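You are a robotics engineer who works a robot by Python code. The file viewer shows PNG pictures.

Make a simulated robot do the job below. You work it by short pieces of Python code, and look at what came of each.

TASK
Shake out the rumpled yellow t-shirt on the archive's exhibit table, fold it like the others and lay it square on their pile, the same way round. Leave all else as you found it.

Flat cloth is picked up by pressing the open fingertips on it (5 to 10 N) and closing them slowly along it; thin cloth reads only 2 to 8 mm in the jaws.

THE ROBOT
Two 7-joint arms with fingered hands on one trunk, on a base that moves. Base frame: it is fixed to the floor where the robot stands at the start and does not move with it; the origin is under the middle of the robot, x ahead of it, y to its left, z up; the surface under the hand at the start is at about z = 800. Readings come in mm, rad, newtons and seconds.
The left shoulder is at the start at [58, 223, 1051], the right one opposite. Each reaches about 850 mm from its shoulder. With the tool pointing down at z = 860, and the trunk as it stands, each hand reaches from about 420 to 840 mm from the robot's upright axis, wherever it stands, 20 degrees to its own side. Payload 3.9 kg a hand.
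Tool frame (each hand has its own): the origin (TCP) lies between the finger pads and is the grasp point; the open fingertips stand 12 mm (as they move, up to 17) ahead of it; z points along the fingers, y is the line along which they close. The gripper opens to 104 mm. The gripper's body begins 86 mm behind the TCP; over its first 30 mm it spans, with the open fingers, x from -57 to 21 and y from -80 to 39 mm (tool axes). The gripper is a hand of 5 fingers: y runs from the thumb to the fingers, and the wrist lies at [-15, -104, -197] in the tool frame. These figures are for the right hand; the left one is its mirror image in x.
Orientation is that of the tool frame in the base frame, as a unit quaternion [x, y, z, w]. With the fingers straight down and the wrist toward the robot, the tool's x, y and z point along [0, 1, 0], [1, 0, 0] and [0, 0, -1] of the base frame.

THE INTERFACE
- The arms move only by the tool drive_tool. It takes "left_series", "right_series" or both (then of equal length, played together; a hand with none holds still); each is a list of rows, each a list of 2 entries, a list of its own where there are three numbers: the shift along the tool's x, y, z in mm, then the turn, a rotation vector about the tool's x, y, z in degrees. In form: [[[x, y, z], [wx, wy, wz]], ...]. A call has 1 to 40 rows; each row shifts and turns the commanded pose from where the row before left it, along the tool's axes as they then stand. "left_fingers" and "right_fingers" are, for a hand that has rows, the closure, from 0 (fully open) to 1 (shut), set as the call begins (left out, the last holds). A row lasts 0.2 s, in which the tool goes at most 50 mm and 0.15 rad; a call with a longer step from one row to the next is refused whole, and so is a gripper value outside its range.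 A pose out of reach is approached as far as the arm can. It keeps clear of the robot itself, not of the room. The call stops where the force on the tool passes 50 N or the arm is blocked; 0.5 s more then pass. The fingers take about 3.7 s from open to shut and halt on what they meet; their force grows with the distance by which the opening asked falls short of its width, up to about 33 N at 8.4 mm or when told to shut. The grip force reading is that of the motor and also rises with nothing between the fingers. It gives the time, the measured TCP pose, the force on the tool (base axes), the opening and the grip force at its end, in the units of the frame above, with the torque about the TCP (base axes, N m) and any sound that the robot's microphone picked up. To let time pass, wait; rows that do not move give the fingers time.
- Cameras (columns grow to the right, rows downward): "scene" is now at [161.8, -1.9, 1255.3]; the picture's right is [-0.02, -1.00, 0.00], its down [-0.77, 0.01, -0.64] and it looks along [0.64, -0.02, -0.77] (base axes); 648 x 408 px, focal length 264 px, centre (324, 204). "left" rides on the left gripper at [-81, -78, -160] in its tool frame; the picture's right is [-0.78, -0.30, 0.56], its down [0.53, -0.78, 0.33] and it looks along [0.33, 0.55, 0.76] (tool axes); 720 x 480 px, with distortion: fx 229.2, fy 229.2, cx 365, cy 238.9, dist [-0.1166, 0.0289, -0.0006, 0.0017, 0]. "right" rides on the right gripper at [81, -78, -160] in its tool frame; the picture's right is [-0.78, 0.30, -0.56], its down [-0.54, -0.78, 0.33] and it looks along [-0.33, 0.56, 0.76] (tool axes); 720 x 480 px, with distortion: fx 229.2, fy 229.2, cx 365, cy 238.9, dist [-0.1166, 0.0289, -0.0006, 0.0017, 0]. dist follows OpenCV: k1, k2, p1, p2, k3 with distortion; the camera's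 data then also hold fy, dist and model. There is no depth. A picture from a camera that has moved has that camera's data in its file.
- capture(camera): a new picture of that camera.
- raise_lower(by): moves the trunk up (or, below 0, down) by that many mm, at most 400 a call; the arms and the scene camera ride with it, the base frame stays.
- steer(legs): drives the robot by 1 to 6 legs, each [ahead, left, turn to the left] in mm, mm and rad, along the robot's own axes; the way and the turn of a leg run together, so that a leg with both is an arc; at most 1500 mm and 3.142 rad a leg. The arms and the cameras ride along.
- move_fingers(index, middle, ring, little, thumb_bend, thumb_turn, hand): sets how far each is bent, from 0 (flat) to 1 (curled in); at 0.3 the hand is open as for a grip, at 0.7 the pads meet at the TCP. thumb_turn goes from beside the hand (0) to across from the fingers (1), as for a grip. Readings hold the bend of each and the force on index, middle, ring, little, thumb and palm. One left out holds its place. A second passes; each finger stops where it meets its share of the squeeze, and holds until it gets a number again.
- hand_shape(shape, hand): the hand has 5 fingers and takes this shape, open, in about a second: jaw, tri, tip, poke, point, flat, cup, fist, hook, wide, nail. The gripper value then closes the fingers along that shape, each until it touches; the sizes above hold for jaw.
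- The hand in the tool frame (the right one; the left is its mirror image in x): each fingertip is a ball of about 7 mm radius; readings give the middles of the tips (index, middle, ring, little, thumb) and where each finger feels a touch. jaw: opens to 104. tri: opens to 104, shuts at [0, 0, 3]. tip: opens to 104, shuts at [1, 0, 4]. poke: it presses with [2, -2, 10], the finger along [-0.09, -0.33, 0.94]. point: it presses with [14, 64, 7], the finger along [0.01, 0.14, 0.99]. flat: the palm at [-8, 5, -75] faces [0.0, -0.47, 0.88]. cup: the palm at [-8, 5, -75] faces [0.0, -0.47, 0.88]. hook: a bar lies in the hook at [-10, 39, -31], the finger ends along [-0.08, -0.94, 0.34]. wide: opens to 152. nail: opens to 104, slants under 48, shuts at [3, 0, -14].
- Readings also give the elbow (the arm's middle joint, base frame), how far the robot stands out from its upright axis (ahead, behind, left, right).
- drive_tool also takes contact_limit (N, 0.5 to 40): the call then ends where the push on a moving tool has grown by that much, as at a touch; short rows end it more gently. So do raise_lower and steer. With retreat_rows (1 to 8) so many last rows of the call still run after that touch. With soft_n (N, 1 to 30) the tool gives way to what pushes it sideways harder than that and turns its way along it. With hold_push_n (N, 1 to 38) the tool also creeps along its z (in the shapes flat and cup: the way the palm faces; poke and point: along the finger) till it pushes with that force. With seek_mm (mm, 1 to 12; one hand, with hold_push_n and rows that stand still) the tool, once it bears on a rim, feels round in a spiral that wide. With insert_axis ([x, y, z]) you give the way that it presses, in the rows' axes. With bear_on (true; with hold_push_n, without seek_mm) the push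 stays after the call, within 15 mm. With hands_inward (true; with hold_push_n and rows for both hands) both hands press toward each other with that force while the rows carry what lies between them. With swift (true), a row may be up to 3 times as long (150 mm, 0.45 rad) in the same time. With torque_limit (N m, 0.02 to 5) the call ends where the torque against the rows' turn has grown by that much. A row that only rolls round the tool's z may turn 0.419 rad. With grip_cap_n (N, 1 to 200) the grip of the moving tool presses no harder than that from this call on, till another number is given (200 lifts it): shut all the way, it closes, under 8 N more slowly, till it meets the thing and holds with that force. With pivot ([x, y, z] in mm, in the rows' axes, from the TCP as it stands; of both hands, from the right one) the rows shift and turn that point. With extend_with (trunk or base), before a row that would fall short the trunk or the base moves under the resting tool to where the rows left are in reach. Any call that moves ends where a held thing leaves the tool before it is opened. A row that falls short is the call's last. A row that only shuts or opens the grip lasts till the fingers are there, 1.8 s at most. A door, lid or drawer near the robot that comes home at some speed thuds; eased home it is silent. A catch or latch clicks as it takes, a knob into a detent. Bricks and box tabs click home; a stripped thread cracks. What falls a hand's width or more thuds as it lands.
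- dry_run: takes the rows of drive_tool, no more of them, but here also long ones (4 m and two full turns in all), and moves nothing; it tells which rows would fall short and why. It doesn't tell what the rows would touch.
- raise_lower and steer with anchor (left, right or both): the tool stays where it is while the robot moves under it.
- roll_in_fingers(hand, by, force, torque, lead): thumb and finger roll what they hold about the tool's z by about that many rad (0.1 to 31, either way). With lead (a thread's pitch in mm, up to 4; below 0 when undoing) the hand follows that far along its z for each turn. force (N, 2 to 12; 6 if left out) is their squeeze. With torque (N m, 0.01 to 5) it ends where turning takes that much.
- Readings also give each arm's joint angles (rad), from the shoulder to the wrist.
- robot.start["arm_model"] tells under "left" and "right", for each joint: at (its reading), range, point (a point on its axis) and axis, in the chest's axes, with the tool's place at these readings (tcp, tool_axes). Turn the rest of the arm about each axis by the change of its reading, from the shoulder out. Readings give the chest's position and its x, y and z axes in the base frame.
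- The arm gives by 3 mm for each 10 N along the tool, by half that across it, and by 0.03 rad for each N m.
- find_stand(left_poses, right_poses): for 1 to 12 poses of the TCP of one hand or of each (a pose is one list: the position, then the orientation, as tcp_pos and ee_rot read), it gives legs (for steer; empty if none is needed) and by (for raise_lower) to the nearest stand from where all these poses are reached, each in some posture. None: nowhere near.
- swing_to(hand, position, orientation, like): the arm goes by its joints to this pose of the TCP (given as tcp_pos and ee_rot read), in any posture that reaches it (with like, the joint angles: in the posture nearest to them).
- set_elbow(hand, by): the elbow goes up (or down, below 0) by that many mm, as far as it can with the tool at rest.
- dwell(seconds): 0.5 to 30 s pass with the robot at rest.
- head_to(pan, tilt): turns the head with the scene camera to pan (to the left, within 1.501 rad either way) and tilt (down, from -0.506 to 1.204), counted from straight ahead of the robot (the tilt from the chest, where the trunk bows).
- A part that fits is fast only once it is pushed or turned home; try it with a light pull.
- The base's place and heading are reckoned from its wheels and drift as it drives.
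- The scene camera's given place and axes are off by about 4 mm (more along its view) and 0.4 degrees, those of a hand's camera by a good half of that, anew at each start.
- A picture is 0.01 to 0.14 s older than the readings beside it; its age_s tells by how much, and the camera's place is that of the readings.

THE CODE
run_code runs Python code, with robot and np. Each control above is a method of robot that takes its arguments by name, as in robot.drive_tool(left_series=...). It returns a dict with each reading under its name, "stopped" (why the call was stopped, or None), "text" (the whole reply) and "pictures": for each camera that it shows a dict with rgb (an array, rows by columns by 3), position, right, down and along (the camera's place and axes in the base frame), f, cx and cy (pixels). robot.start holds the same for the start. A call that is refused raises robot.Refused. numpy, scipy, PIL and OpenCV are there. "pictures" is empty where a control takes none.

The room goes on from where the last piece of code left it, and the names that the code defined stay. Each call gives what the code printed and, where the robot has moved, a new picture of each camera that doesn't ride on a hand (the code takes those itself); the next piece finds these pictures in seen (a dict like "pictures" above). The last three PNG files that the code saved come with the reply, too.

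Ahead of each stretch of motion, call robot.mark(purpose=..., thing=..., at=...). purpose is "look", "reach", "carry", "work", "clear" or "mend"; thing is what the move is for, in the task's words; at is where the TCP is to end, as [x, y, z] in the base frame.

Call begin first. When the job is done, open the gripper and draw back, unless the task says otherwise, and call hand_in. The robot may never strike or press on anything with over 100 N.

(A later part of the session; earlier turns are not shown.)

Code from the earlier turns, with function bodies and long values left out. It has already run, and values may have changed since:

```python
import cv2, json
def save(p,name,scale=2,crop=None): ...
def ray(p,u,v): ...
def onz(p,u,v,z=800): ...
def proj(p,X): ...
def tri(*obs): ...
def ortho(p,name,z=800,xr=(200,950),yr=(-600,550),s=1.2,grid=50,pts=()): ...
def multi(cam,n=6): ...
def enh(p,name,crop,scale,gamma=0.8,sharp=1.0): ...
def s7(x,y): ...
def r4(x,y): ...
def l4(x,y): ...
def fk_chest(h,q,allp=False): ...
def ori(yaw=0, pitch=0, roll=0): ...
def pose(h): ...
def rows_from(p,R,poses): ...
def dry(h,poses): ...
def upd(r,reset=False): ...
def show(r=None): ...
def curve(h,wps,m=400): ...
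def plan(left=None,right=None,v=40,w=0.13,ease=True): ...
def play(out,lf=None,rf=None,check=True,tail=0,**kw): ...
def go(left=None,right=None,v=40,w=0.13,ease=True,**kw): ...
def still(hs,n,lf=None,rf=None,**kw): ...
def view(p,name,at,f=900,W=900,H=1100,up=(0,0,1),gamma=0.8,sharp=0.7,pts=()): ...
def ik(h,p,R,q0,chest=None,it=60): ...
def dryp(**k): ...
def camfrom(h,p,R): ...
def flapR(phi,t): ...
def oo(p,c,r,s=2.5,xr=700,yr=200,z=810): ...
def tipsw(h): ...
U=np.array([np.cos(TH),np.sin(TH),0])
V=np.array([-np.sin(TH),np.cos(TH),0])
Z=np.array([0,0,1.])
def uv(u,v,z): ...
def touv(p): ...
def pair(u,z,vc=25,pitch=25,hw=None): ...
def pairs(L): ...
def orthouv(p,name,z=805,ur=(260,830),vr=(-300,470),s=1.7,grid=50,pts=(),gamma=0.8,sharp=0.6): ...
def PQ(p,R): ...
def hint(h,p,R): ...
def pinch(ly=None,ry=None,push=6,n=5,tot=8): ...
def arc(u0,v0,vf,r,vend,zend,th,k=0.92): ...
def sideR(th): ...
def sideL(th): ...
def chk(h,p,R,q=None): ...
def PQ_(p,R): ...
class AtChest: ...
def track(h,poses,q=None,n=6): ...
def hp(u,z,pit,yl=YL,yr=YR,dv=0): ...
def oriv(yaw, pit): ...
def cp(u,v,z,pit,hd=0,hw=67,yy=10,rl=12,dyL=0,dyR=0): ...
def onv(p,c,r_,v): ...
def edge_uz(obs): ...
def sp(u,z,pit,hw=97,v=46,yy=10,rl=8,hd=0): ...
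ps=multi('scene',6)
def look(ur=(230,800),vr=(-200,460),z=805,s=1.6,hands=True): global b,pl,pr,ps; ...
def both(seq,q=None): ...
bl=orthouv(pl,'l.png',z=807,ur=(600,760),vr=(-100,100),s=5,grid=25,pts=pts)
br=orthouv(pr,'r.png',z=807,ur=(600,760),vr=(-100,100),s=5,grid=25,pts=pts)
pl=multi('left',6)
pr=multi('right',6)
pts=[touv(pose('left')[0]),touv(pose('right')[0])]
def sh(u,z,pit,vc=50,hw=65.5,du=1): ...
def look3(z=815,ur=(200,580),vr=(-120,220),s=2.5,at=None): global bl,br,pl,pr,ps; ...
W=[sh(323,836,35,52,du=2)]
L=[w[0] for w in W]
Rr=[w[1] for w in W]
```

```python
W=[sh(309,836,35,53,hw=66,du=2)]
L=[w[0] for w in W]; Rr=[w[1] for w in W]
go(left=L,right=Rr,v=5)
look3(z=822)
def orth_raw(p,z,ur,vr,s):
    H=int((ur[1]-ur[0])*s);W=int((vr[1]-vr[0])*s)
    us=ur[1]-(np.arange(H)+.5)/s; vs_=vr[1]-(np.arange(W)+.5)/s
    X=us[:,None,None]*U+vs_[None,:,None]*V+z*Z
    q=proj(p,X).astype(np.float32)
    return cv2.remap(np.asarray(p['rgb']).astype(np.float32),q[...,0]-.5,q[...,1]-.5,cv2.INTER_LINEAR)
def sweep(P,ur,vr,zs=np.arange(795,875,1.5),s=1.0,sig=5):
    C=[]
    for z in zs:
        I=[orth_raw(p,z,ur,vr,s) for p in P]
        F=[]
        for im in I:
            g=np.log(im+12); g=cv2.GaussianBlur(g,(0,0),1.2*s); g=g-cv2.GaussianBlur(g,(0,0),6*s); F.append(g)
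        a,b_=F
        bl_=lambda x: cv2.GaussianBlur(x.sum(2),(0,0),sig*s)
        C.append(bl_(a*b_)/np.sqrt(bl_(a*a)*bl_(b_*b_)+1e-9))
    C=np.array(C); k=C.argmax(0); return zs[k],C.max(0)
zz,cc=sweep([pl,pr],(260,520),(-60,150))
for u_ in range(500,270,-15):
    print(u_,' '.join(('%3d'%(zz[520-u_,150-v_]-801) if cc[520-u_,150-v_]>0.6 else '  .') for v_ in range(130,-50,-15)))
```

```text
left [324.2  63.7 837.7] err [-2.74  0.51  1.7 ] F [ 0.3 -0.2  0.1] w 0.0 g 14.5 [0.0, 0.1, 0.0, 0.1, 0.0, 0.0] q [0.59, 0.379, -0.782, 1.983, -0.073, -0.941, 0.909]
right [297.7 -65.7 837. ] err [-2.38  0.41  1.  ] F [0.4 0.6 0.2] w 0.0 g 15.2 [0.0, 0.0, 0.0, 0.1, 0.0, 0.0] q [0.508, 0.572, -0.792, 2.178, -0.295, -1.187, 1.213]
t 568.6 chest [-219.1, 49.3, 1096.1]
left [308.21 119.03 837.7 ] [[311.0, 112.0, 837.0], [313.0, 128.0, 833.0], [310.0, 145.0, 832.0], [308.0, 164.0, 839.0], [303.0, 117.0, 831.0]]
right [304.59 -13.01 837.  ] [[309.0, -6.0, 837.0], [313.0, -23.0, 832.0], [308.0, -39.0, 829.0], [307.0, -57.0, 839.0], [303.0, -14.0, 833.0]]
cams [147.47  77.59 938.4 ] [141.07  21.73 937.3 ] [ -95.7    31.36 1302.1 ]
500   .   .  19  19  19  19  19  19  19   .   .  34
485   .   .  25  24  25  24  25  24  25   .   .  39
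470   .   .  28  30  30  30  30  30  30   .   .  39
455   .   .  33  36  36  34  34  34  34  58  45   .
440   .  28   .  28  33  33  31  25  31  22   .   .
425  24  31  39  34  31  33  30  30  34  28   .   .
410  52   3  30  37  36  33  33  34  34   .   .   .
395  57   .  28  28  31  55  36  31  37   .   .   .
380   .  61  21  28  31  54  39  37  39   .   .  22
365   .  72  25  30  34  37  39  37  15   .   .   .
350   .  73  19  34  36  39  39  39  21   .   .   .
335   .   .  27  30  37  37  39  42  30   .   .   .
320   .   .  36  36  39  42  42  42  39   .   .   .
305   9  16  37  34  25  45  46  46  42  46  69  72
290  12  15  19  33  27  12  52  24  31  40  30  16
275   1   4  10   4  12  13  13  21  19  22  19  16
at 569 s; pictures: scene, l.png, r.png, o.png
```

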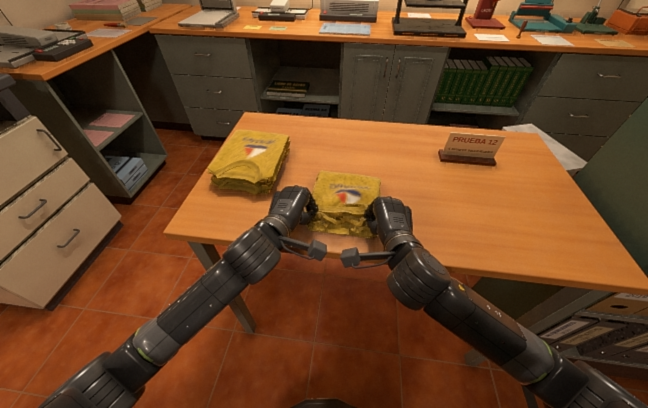

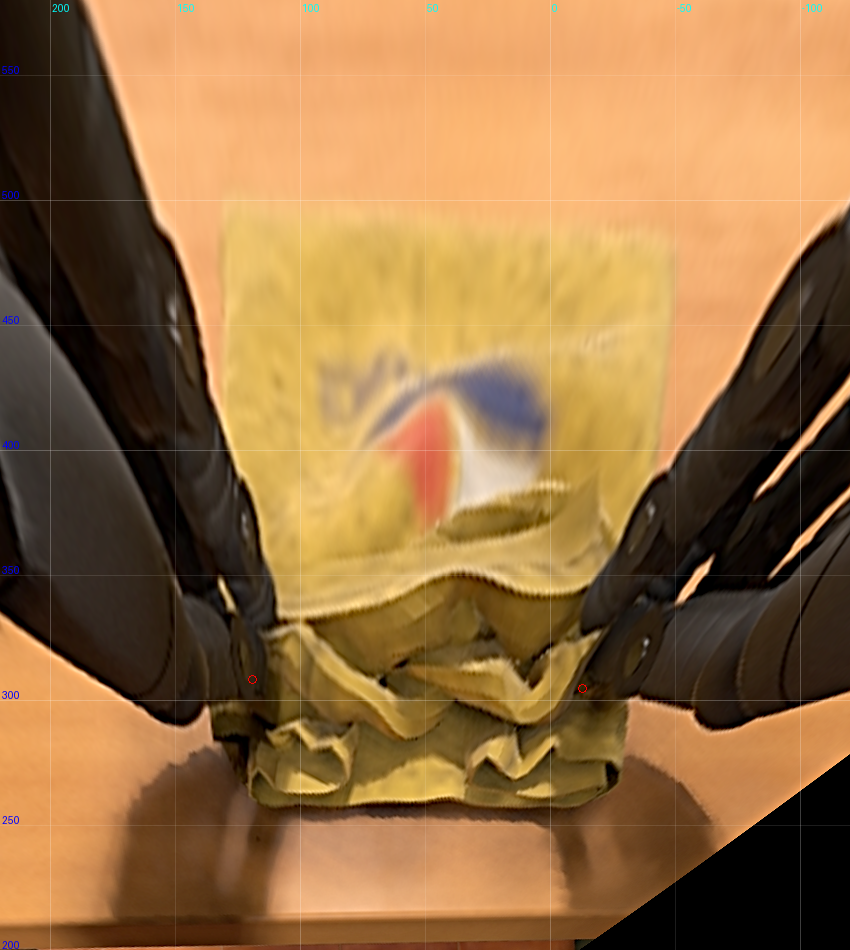

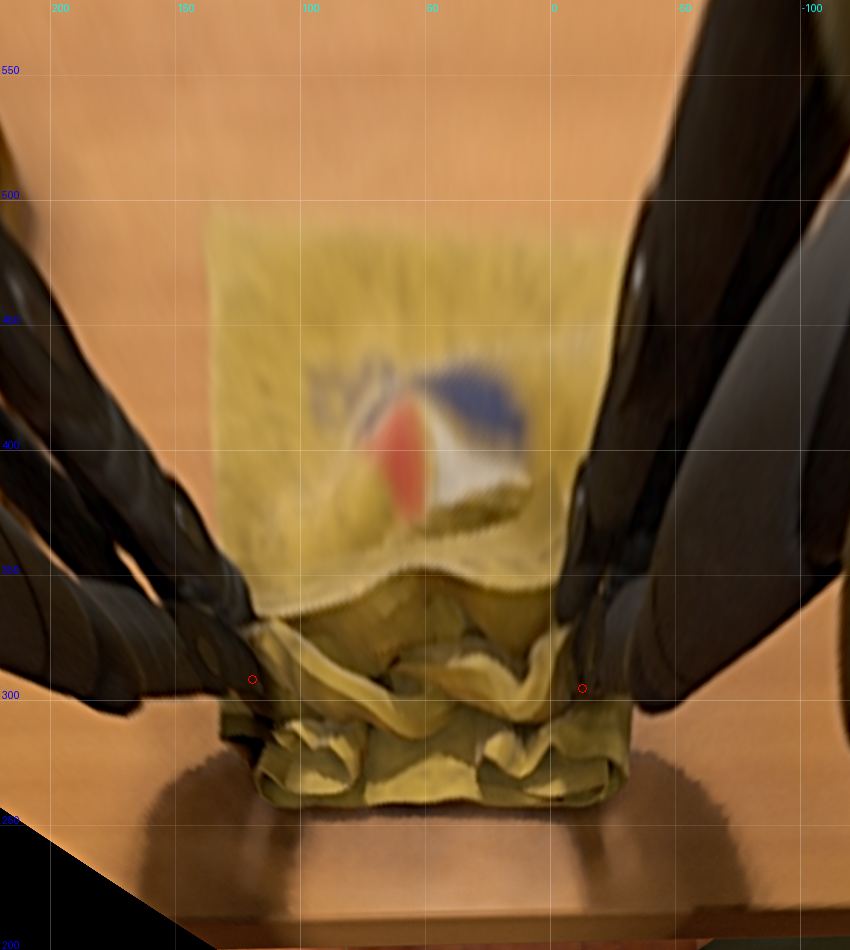

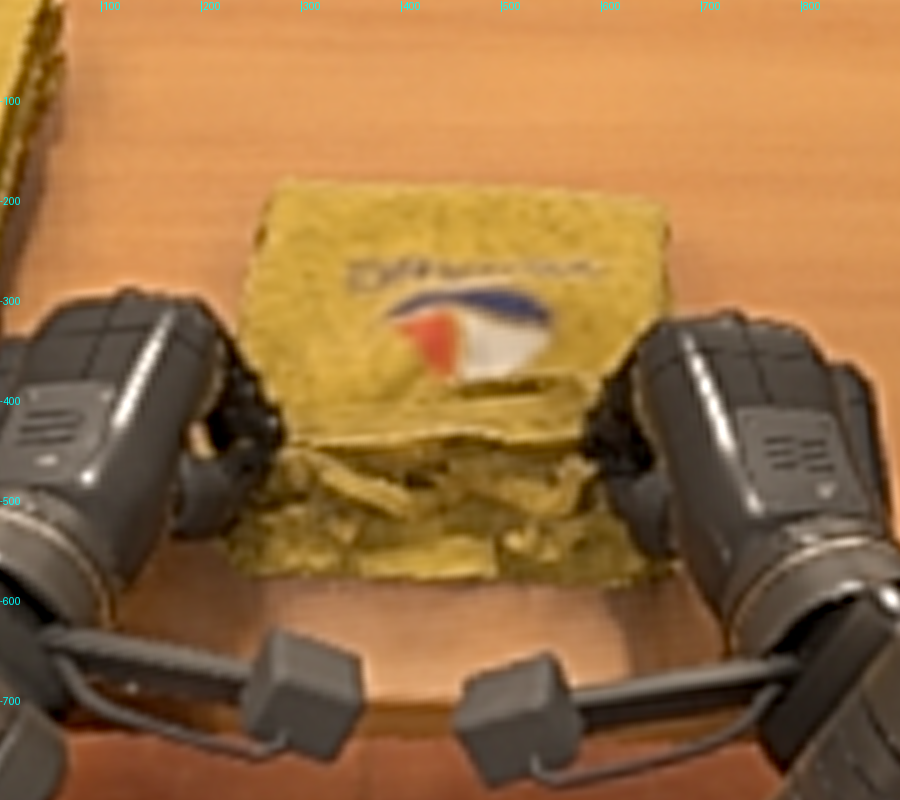

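```python
W=[sh(260,834,35,53,hw=66,du=1)]
L=[w[0] for w in W]; Rr=[w[1] for w in W]
W2=[sh(213,830,38,53,hw=66,du=1)]
print(dryp(left=L+[W2[0][0]],right=Rr+[W2[0][1]],v=10))
robot.mark(purpose='carry',thing='folded yellow t-shirt',at=W2[0][0][0].tolist())
go(left=L,right=Rr,v=9)
look3(z=822,ur=(150,530),at=uv(300,48,825))
```

```text
(10, ['every row is in reach', ('left', [0.32, 0.47, -0.79, 2.26, -0.3, -0.96, 0.98], np.float64(0.0)), ('right', [0.29, 0.57, -0.9, 2.38, -0.62, -1.28, 1.27], np.float64(0.0))])
left [274.7  71.8 835.8] err [-3.   -0.07  1.8 ] F [ 0.2 -0.3  0.3] w 0.0 g 15.5 [0.0, 0.0, 0.0, 0.0, 0.0, 0.0] q [0.471, 0.422, -0.778, 2.149, -0.141, -0.997, 0.923]
right [250.1 -58.1 835.2] err [-2.71 -0.32  1.2 ] F [0.4 0.7 0.3] w 0.0 g 15.2 [0.0, 0.0, 0.0, 0.0, 0.0, 0.1] q [0.417, 0.583, -0.833, 2.309, -0.394, -1.265, 1.229]
t 571.0 chest [-219.6, 49.4, 1096.2]
left [258.06 118.41 835.8 ] [[261.0, 111.0, 835.0], [263.0, 128.0, 831.0], [260.0, 145.0, 830.0], [258.0, 164.0, 837.0], [252.0, 117.0, 829.0]]
right [256.39 -13.79 835.2 ] [[261.0, -7.0, 835.0], [265.0, -24.0, 831.0], [260.0, -40.0, 827.0], [259.0, -58.0, 837.0], [255.0, -15.0, 831.0]]
cams [ 97.3   77.07 936.4 ] [ 92.86  21.04 935.5 ] [ -96.31   31.35 1302.2 ]
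at 571 s; pictures: scene, l.png, r.png, o.png
```

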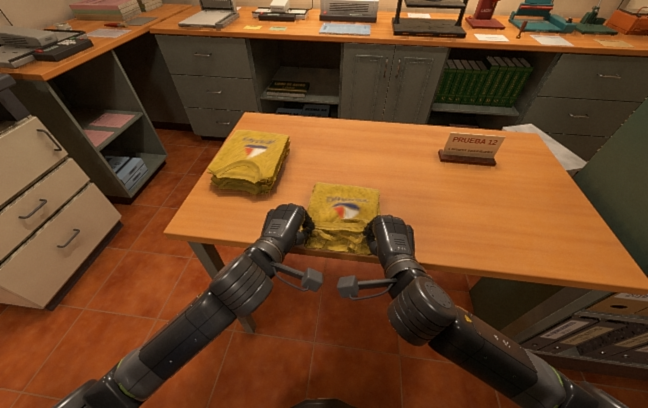

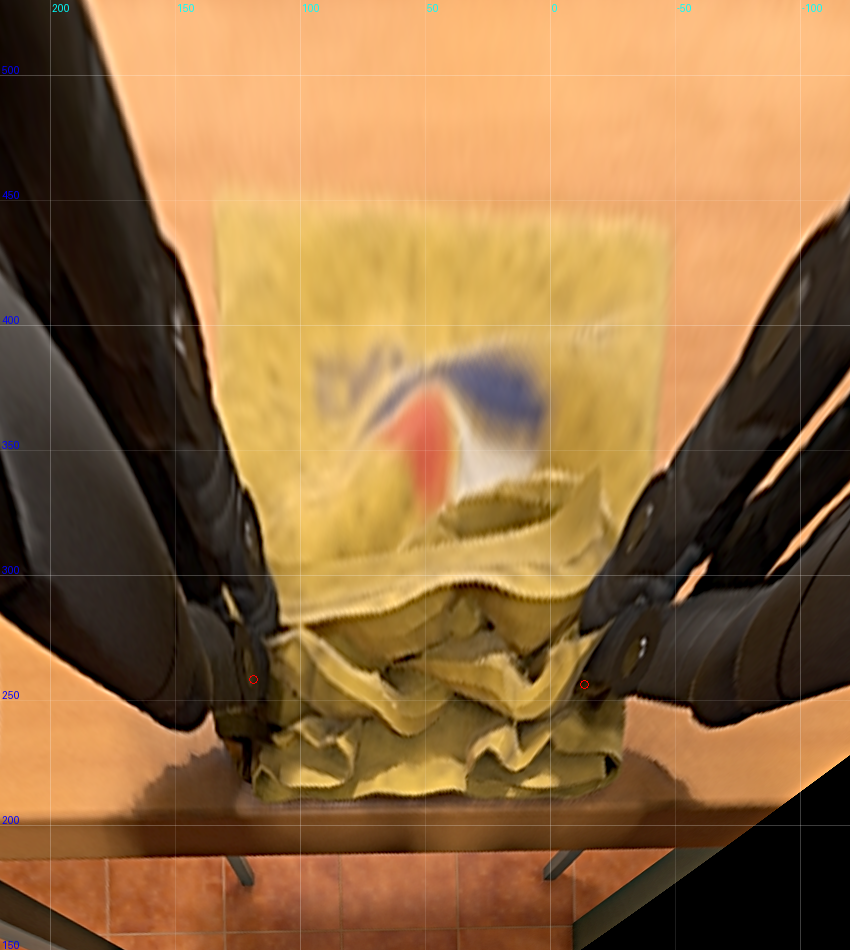

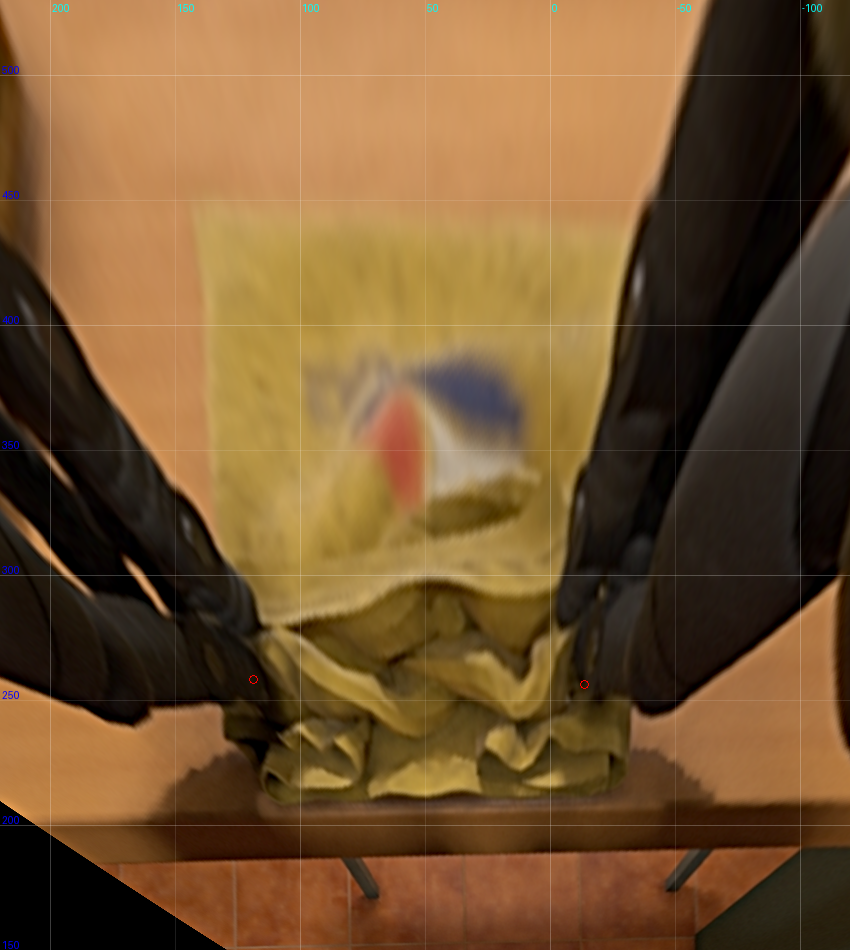

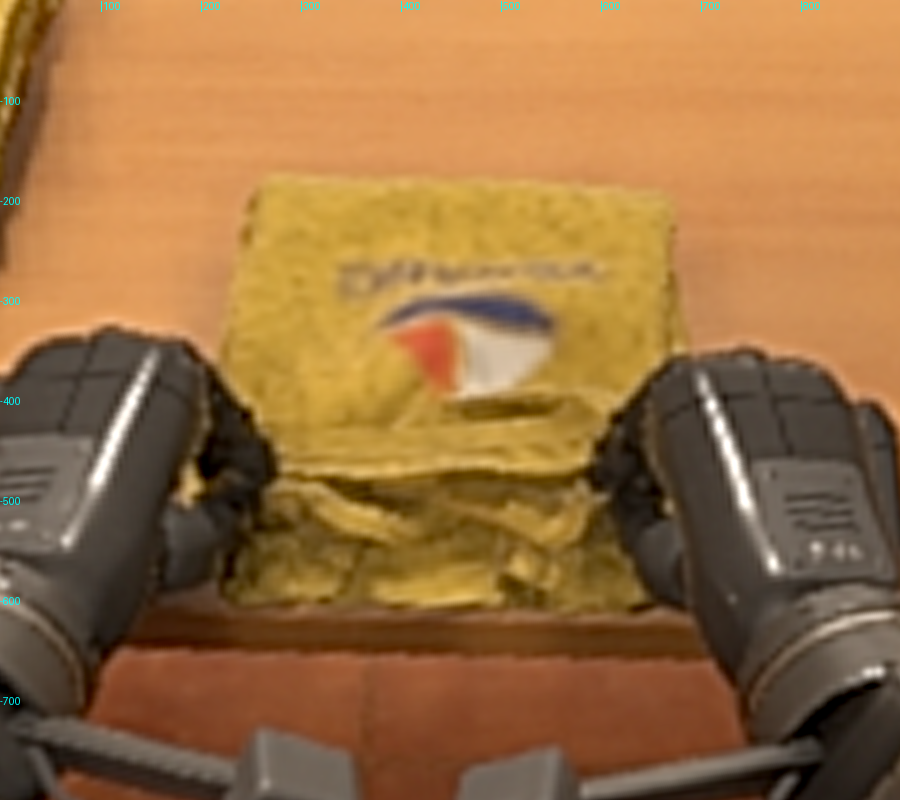

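```python
W=[sh(209,831,38,53,hw=66,du=1)]
L=[w[0] for w in W]; Rr=[w[1] for w in W]
print(dryp(left=L,right=Rr,v=8))
go(left=L,right=Rr,v=8)
look3(z=815,ur=(120,480),at=uv(260,48,820))
view(pl,'l.png',uv(215,50,810),f=650,W=1100,H=700)
view(pr,'r.png',uv(215,50,810),f=650,W=1100,H=700)
```

```text
(7, ['every row is in reach', ('left', [0.31, 0.46, -0.78, 2.27, -0.31, -0.96, 0.97], np.float64(0.0)), ('right', [0.29, 0.58, -0.91, 2.39, -0.62, -1.29, 1.27], np.float64(0.0))])
left [224.1  80.2 832.3] err [-3.37 -0.53  1.3 ] F [ 0.3 -0.2  0.4] w 0.0 g 14.7 [0.0, 0.0, 0.0, 0.0, 0.1, 0.0] q [0.307, 0.471, -0.792, 2.292, -0.316, -0.972, 0.981]
right [200.1 -48.4 831.8] err [-2.48  0.52  0.8 ] F [0.3 0.7 0.3] w 0.0 g 13.8 [0.0, 0.0, 0.1, 0.0, 0.1, 0.0] q [0.29, 0.583, -0.92, 2.409, -0.623, -1.302, 1.272]
t 573.5 chest [-220.1, 49.5, 1095.6]
left [206.77 117.9  832.3 ] [[210.0, 111.0, 832.0], [212.0, 127.0, 828.0], [209.0, 144.0, 826.0], [206.0, 163.0, 833.0], [202.0, 116.0, 825.0]]
right [205.46 -12.92 831.8 ] [[210.0, -6.0, 832.0], [214.0, -23.0, 828.0], [209.0, -39.0, 824.0], [208.0, -57.0, 834.0], [204.0, -14.0, 828.0]]
cams [ 41.23  76.01 924.8 ] [ 37.55  22.56 924.1 ] [ -96.72   31.38 1301.7 ]
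at 574 s; pictures: scene, o.png, l.png, r.png
```

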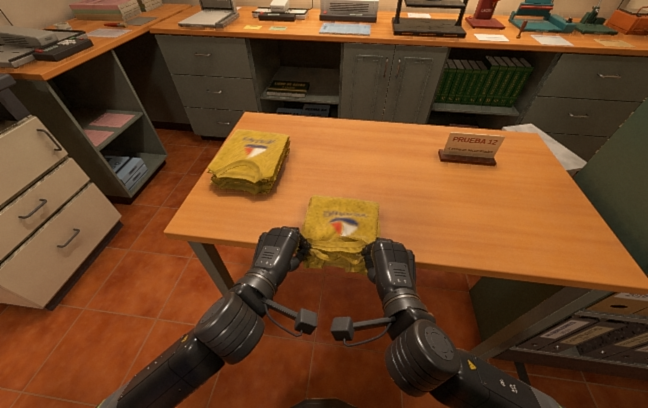

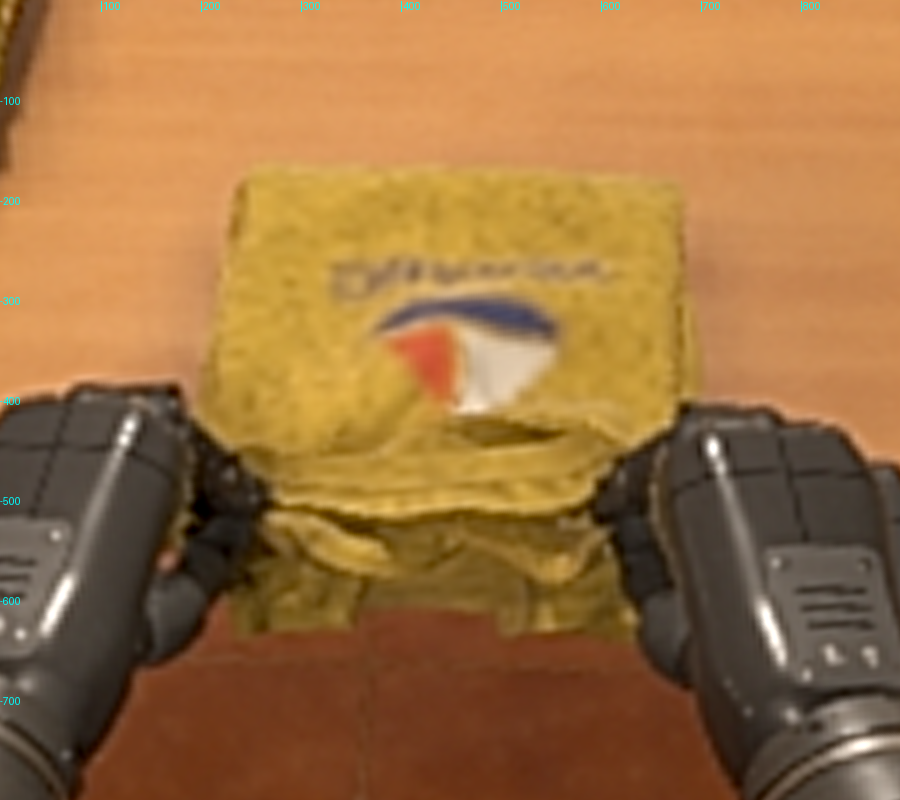

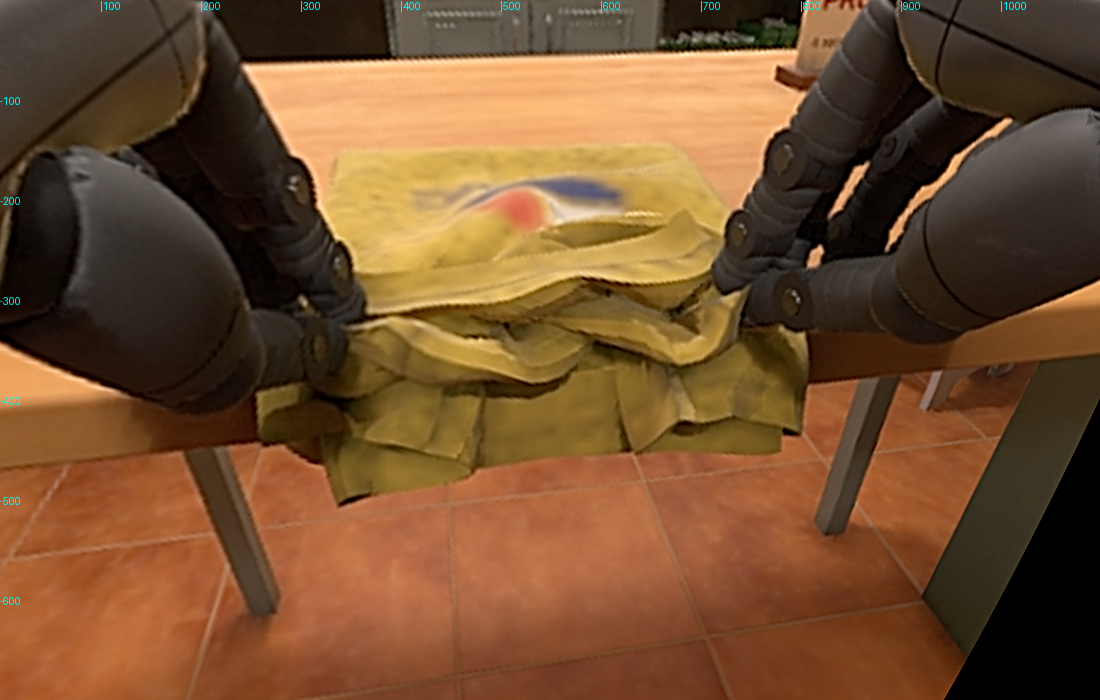

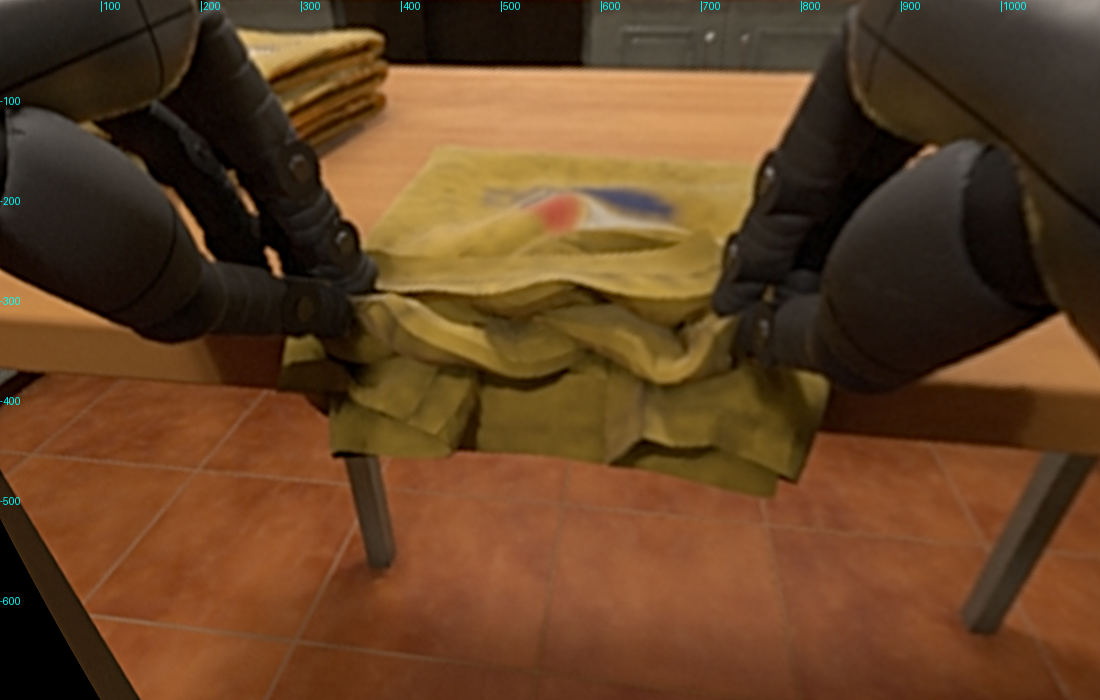

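```python
ql=view(pl,None,uv(215,50,810),f=650,W=1100,H=700); qr=view(pr,None,uv(215,50,810),f=650,W=1100,H=700)
for n,a,b_ in [('Lhem',(340,503),(333,455)),('Rhem',(780,452),(773,495)),('Lflap',(475,475),(455,455)),('Rflap',(632,452),(610,465)),('Rout',(800,433),(793,480)),('Lout',(262,440),(281,388)),('Lout top',(258,390),(286,338)),('Rcollar tip',(685,210),(703,232)),('Lsleeve',(545,383),(530,375)),('Rsleeve',(690,363),(675,382)),('foldL',(337,152),(435,149))]:
    X,e=tri((ql,*a),(qr,*b_)); print(n,touv(X).round(1),e)
for q,pts in ((ql,[(20,402),(850,327),(1080,290)]),(qr,[(20,322),(250,335),(1000,388)])):
    print([touv(onz(q,*p_,801)).round(1).tolist() for p_ in pts])
```

```text
Lhem [186.3 117.6 780.6] [0.0, 0.0]
Rhem [189.2 -22.6 780.3] [0.6, 0.6]
Lflap [189.9  77.2 782.9] [0.1, 0.1]
Rflap [190.8  27.3 784.8] [0.0, 0.0]
Rout [186.8 -26.3 789.6] [0.3, 0.3]
Lout [199.2 138.9 796.5] [0.3, 0.3]
Lout top [207.9 138.8 809.8] [0.7, 0.7]
Rcollar tip [227.9   5.1 849.3] [0.6, 0.6]
Lsleeve [199.1  53.9 809.6] [0.7, 0.7]
Rsleeve [195.3  10.3 814.7] [0.4, 0.4]
foldL [348.2 127.8 837.4] [1.3, 1.3]
[[223.8, 214.9, 801.0], [227.6, -63.6, 801.0], [240.8, -171.2, 801.0]]
[[217.9, 253.6, 801.0], [222.3, 162.4, 801.0], [228.6, -95.1, 801.0]]
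at 574 s; pictures: none, as the robot has not moved
```

```python
def eg(u,z,pit,vc=50,hw=58,yy=11,rl=14,du=-1.5):
    a,b_=cp(u,vc,z,pit,hw=hw,yy=yy,rl=rl)
    return (a[0]+du*U,a[1]),(b_[0]-du*U,b_[1])
W1=[sh(203,835,41,53,hw=66,du=1)]
W2=[eg(180,838,50,52,64),eg(160,826,62,51,61),eg(160,811,70,50,58)]
W3=[eg(222,811,70)]
allW=W1+W2+W3+[eg(214,810,70)]
print(dryp(left=[w[0] for w in allW],right=[w[1] for w in allW],v=12))
for w in W2+W3:
    for (p,R),m in zip(w,(-1,1)):
        print(touv(p).round(0),'thumb',touv(p+R@np.array([0,-48,6])).round(0),'mid',touv(p+R@np.array([-11*m,48,7])).round(0),'cam',touv(p+R@np.array([81*m,-78,-160])).round(0),'wrist',touv(p+R@np.array([-15*m,-104,-197])).round(0))
```

```text
(16, ['every row is in reach', ('left', [-0.19, -0.11, -0.21, 1.96, -1.26, 0.37, 1.08], np.float64(0.0)), ('right', [0.23, 0.66, -1.08, 2.06, -1.5, -1.02, 1.69], np.float64(0.0))])
[178. 116. 838.] thumb [152. 123. 798.] mid [217. 117. 869.] cam [ -9.  90. 886.] wrist [-24. 195. 888.]
[181. -12. 838.] thumb [156. -21. 798.] mid [220. -11. 869.] cam [ -7.  11. 886.] wrist [-19. -94. 891.]
[158. 112. 826.] thumb [141. 119. 781.] mid [190. 113. 865.] cam [-35.  86. 834.] wrist [-50. 191. 833.]
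[161. -10. 826.] thumb [144. -19. 782.] mid [193.  -9. 865.] cam [-33.  13. 833.] wrist [-46. -92. 836.]
[158. 108. 811.] thumb [148. 115. 764.] mid [184. 109. 854.] cam [-34.  82. 792.] wrist [-49. 187. 789.]
[161.  -8. 811.] thumb [151. -17. 765.] mid [187.  -7. 854.] cam [-32.  15. 791.] wrist [-45. -90. 792.]
[220. 108. 811.] thumb [210. 115. 764.] mid [246. 109. 854.] cam [ 28.  82. 792.] wrist [ 13. 187. 789.]
[223.  -8. 811.] thumb [213. -17. 765.] mid [249.  -7. 854.] cam [ 30.  15. 791.] wrist [ 17. -90. 792.]
at 574 s; pictures: scene
```

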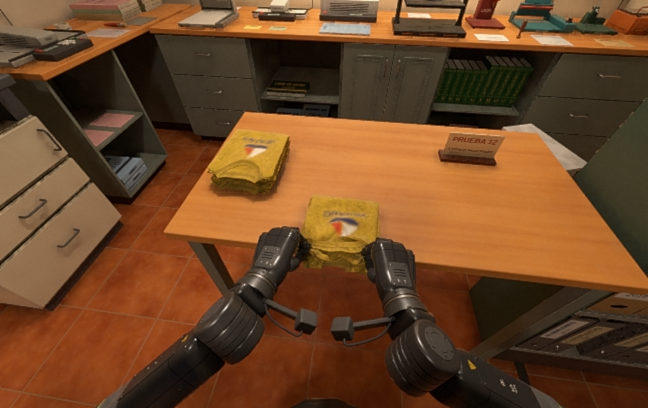

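```python
robot.mark(purpose='clear',thing='shoulder corners of the yellow t-shirt',at=uv(180,116,838).tolist())
W1=[sh(204,834,40,53,hw=66,du=1)]
o=plan(left=[W1[0][0]],right=[W1[0][1]],v=1.3,ease=False); print(len(o['left']))
r=play(o,lf=0.72,rf=0.72); show(r)
W=[eg(182,838,48,52,64)]
go(left=[w[0] for w in W],right=[w[1] for w in W],v=5,w=0.04,lf=0.5,rf=0.5,ease=False)
def lookE(at=None,f=650):
    global ps,pl,pr,ql,qr
    at=uv(215,50,810) if at is None else at
    ps=multi('scene',6); pl=multi('left',5); pr=multi('right',5)
    ql=view(pl,'l.png',at,f=f,W=1100,H=700); qr=view(pr,'r.png',at,f=f,W=1100,H=700)
    view(ps,'o.png',at+45*U+10*Z,f=1700,W=900,H=800)
    for h in ('left','right'): print(h,touv(pose(h)[0]),[touv(t).round(0).tolist() for t in tipsw(h)])
lookE()
```

```text
5
left [219.3  81.8 835.7] err [-3.25  0.21  1.7 ] F [-0.4 -0.3 -0.3] w 29.2 g 0.2 [0.0, 0.1, 0.0, 0.0, 0.0, 0.0] q [0.271, 0.471, -0.789, 2.306, -0.377, -0.944, 0.995]
right [195.5 -47.8 834.6] err [-2.16  0.25  0.6 ] F [0.  0.6 0. ] w 30.8 g 0.1 [0.1, 0.0, 0.0, 0.0, 0.0, 0.0] q [0.262, 0.579, -0.935, 2.41, -0.707, -1.285, 1.295]
t 575.9 chest [-220.2, 49.5, 1095.6]
left [194.4  83.5 839.2] err [-3.5   0.61  1.2 ] F [ 0.  -0.5  0. ] w 50.2 g 0.0 [0.0, 0.0, 0.1, 0.0, 0.0, 0.1] q [0.211, 0.604, -0.82, 2.342, -0.485, -0.721, 0.953]
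right [176.6 -44.1 839.3] err [-2.03 -0.42  1.3 ] F [ 0.   0.6 -0.1] w 51.1 g 0.2 [0.0, 0.1, 0.0, 0.0, 0.1, 0.0] q [0.243, 0.688, -1.021, 2.438, -0.845, -1.155, 1.215]
t 577.7 chest [-220.4, 49.6, 1095.6]
left [176.95 115.99 839.2 ] [[199.0, 103.0, 860.0], [205.0, 120.0, 861.0], [207.0, 138.0, 862.0], [204.0, 154.0, 871.0], [157.0, 121.0, 812.0]]
right [181.57 -12.76 839.3 ] [[204.0, 0.0, 861.0], [209.0, -15.0, 861.0], [213.0, -32.0, 863.0], [210.0, -48.0, 873.0], [161.0, -20.0, 812.0]]
at 578 s; pictures: scene, l.png, r.png, o.png
```

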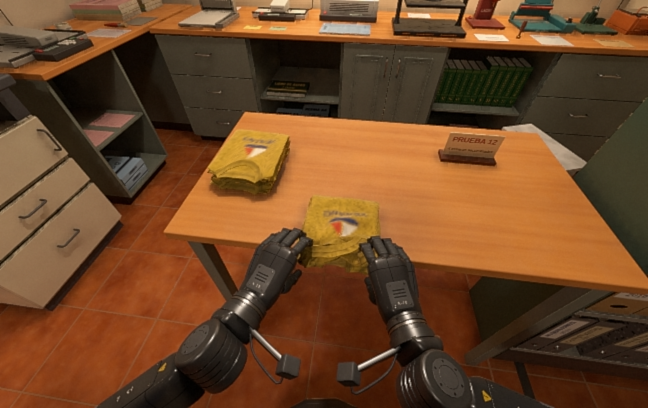

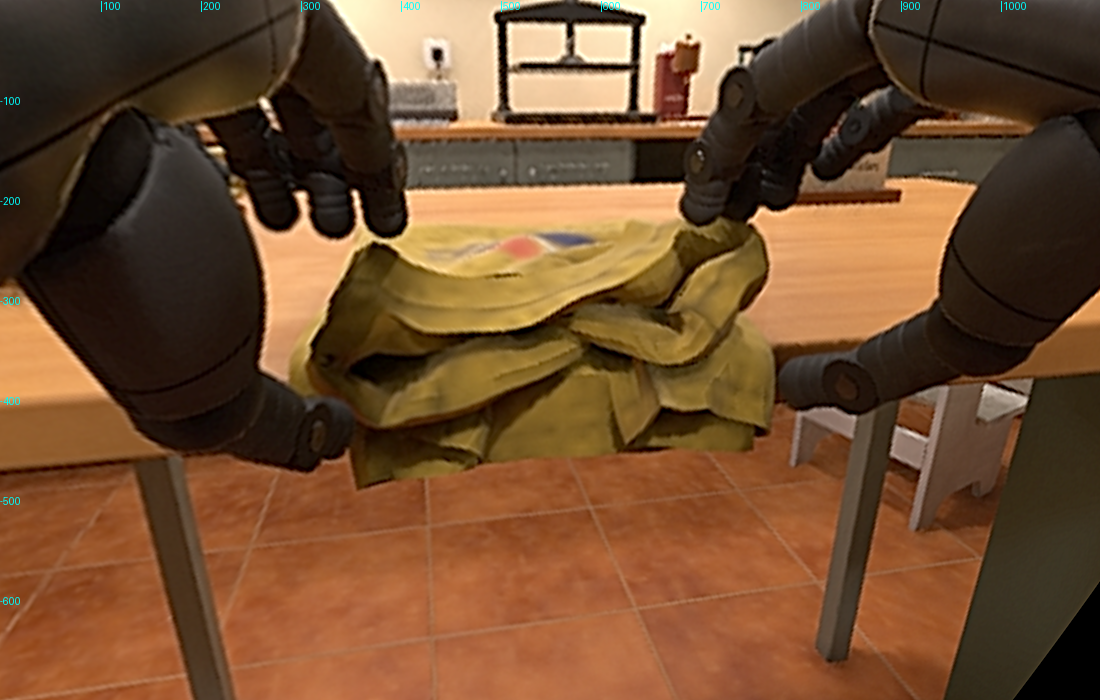

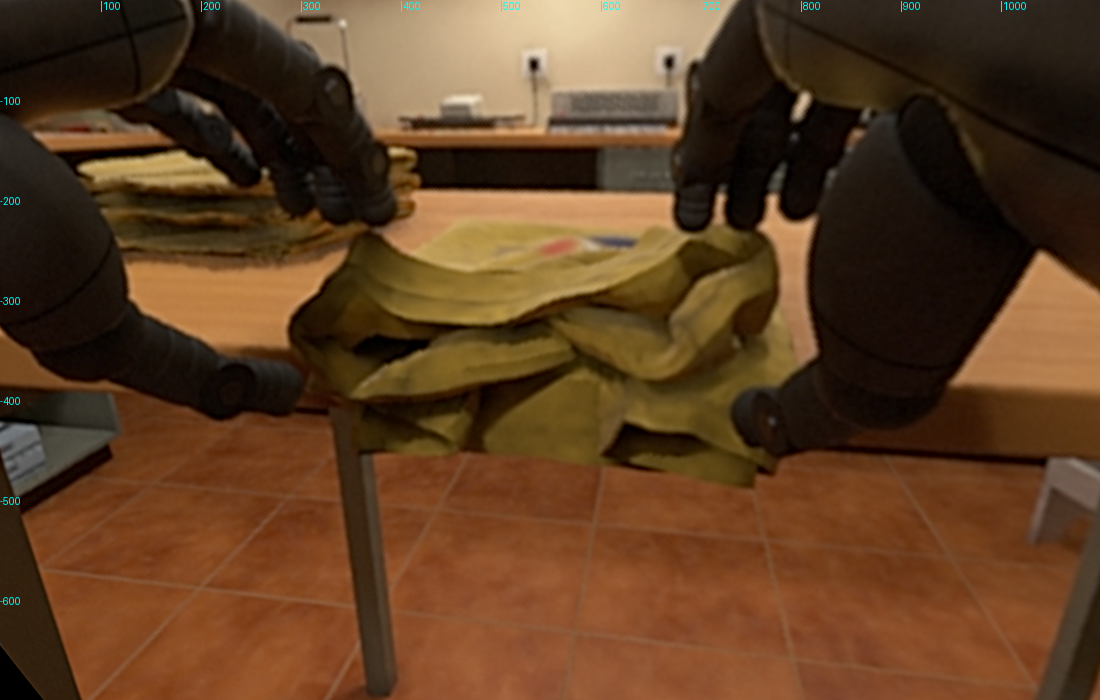

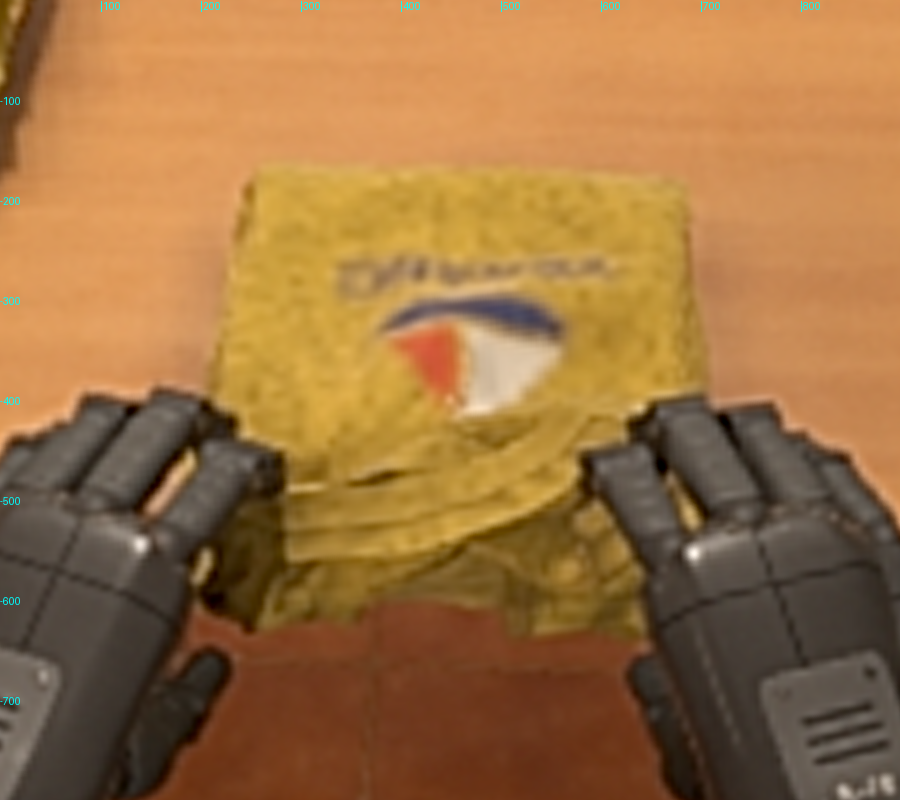

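```python
pl=multi('left',10); pr=multi('right',10)
at=uv(215,50,825)
ql=view(pl,'l.png',at,f=1300,W=1200,H=700,gamma=0.6); qr=view(pr,'r.png',at,f=1300,W=1200,H=700,gamma=0.6)
ps=multi('scene',12)
qs=view(ps,'o.png',uv(240,50,825),f=2800,W=1100,H=800,gamma=0.7)
```

```text
at 578 s; pictures: l.png, r.png, o.png
```

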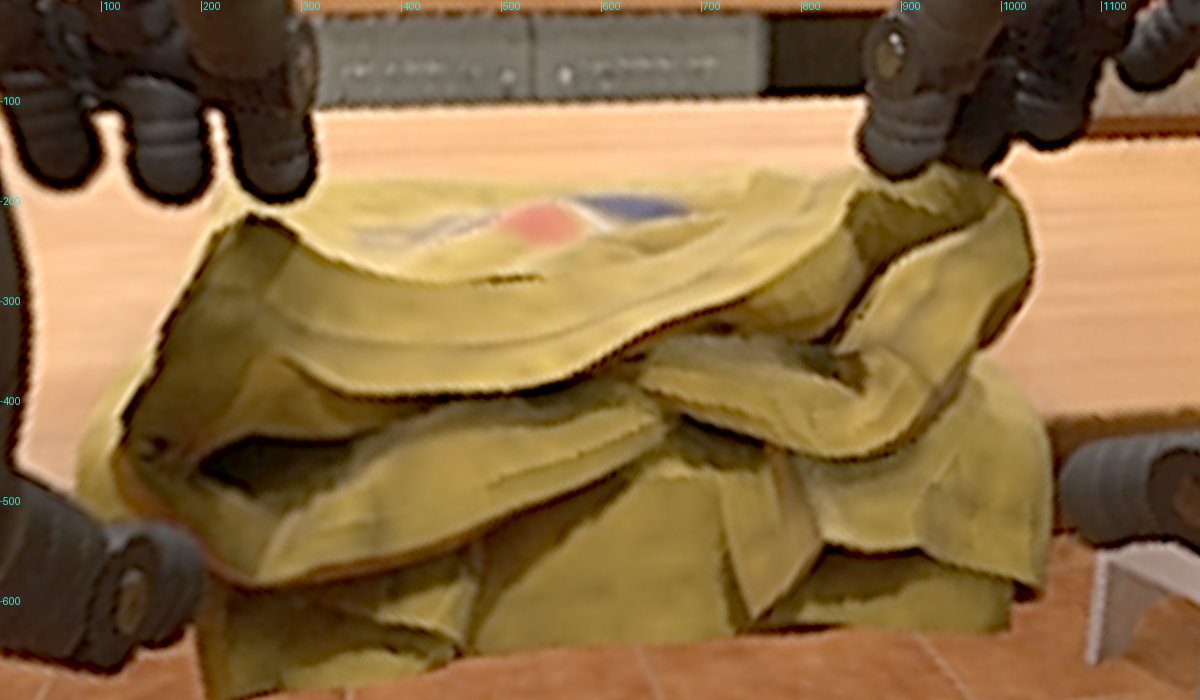

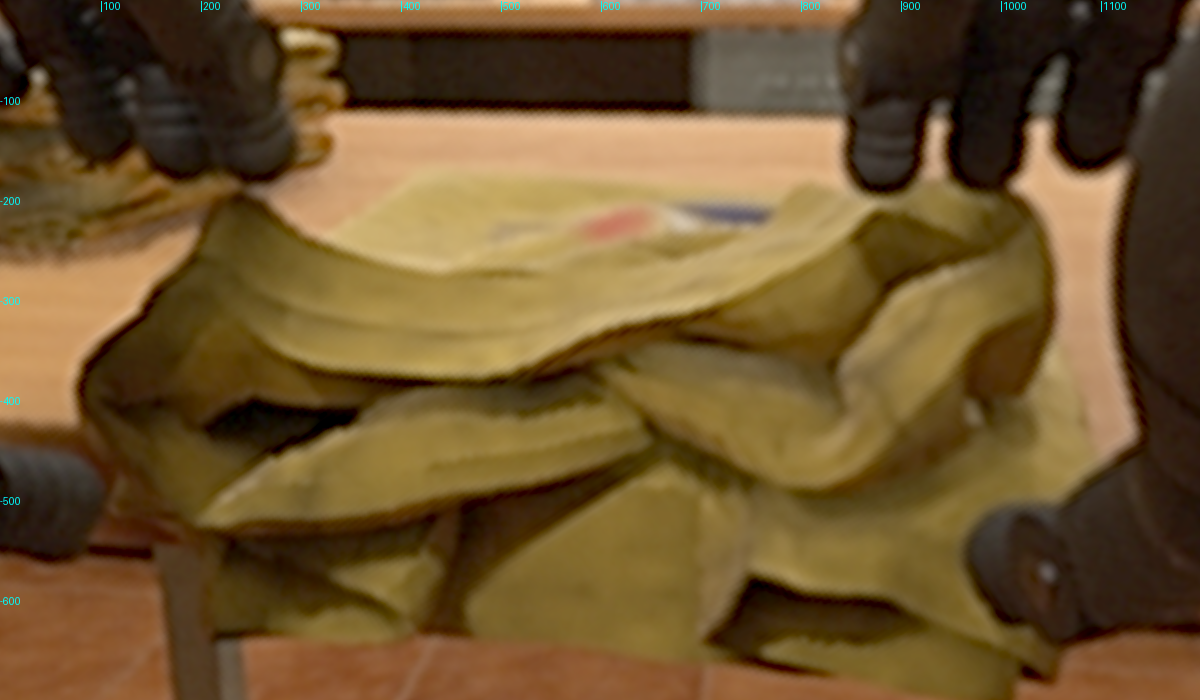

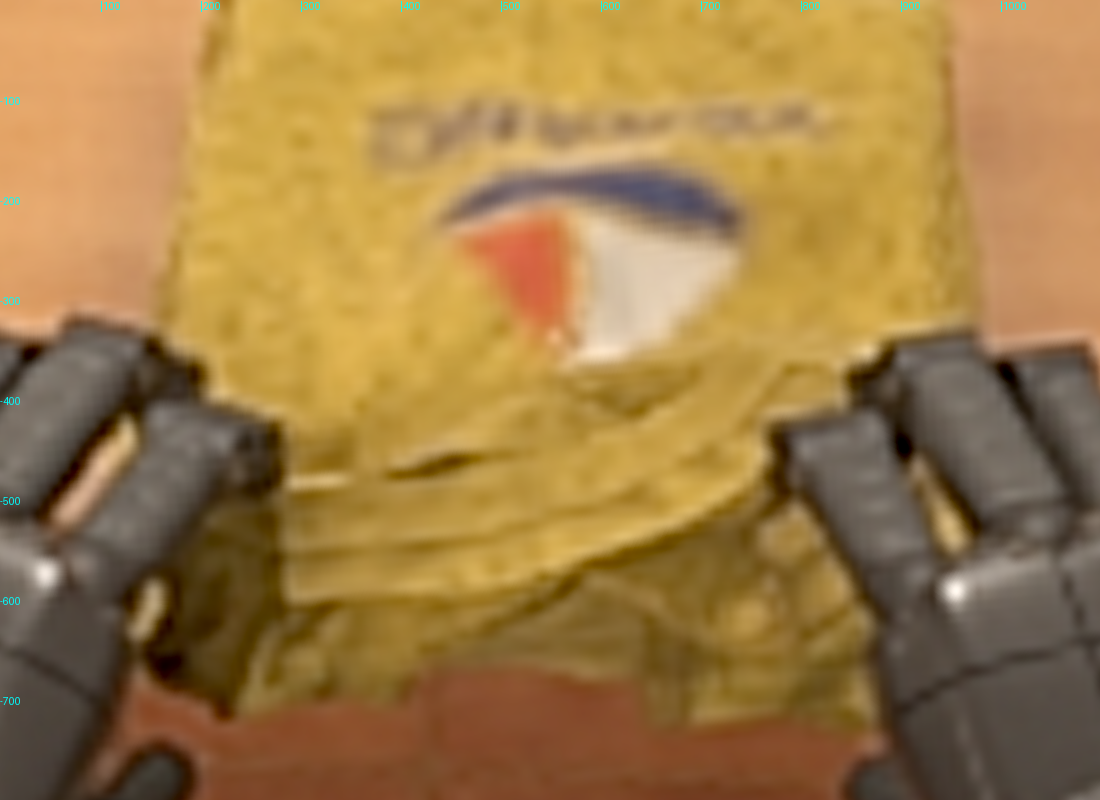

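```python
for n,a,b_ in [('Ltip',(250,213),(238,193)),('Lcorner',(113,452),(80,390)),('Lflap low',(255,585),(205,528)),('Rtip',(752,172),(795,186)),('Rpeak',(862,187),(880,212)),('Rcorner top',(990,178),(1008,192)),('Rside low',(980,348),(975,395)),('Rsleeve low',(845,458),(815,490)),('Rout hem',(1043,598),(1055,675)),('Rflap',(752,620),(708,640)),('mid collar edge',(500,280),(490,272)),('mid roll',(490,395),(470,378))]:
    X,e=tri((ql,*a),(qr,*b_)); print(n,touv(X).round(1),e)
zz,cc=sweep([pl,ps],(160,420),(-60,150),sig=4)
zz2,cc2=sweep([pr,ps],(160,420),(-60,150),sig=4)
for u_ in range(400,170,-10):
    print(u_,' '.join(('%3d'%(zz[420-u_,150-v_]-801) if cc[420-u_,150-v_]>0.6 and abs(zz[420-u_,150-v_]-zz2[420-u_,150-v_])<4 else '  .') for v_ in range(140,-50,-10)))
```

```text
Ltip [196.3 108.2 855.2] [0.5, 0.5]
Lcorner [175.2 127.9 825.7] [0.1, 0.1]
Lflap low [178.7 110.2 801.4] [0.0, 0.0]
Rtip [232.3  17.1 853.3] [0.5, 0.5]
Rpeak [212.8   2.4 852.9] [0.8, 0.8]
Rcorner top [201.2 -16.3 857.3] [0.6, 0.6]
Rside low [192.9 -13.1 828. ] [0.5, 0.5]
Rsleeve low [192.9  10.6 809.8] [0.1, 0.1]
Rout hem [191.8 -29.2 780.3] [0.7, 0.7]
Rflap [190.8  27.1 781.6] [0.6, 0.6]
mid collar edge [209.4  68.5 840.1] [0.2, 0.2]
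mid roll [204.1  71.2 821.6] [0.3, 0.3]
400   .   .   .   .   .   .   .   .  27   .   .   .   .   .  43   .   .   .   .
390   .   .   .   .   .   3   .  28  27  72   .   .   .   .   .   .   .   .   .
380   .   .   .   .   .   .   .   9   .   .   .  34   .   .   .   .   .   .   .
370   .   .   .   .   .   .   .   .  49   .   .   .   .   .   .   .   .   .   .
360   .   .   .   .   .   .   .  34  33   .  19   .   .  31   .   .   .   .   .
350   .   .   .   .   .   .   .  31  31   .  21   .   .   .  18   .   .   .   .
340   .   .   .   .   .   .  33  31  30   .   .   .   .   .  18   .   .   .   .
330   .   .   .   .   .  30  30  43   .   .  49   .   .   .   .   .   .   .   .
320   .   .   .  36   .  28   .  58  58  34   .   .   .   .   .   .   .   .  -1
310   .   .   .   .   .   .   .   .   .   .   .   .   .   .   .   .  10   .   .
300   .  61   .   .   .   .   .  54   .   .   .   .   .   .   .   .   .   .   .
290   .   .   .   .   .  -4   .   .   .   .   .  37  10   .   .   .   .   .   .
280   .   .   .   .   .   .   .   .   .   .   .   .  13  12   .   .   .   .   .
270   .   .   .   .   .   .   .   .  37  37   .   .  27   .   .   .   .   .   .
260   3   .   .   .   .   .  33  36  37  37   .   .   .   .   .   .   .   .   .
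250   .   .   .   .   .   .   .  39   .   .   .  60   .   .   .   .   .   .   .
240   .   .   .   0   .   .   .   .   .  57   .  64   .   .   .   .   .   .   .
230   .   .   .   .   .   .   .  10   .   .  39   .   .   .   .   .   .   .   .
220   .   .   .   .   .   .   .   .   .   .  39  40  43   .   .   .  48  52   .
210   .   .   .   .   .   .   .   .   .   .  66   .  43  46  46   .   .   .   .
200  40  39  48  48  58  34  13   .   .  34  36   .   .  58  58   .   .   .   .
190  52   .  36   .   .   .   3   .   .   .  34   .   .   .   .   .   .   .   .
180   .   .   .   .   .   .  21   .  30   .   .   .   .   .   .   .   .   .   .
at 578 s; pictures: none, as the robot has not moved
```

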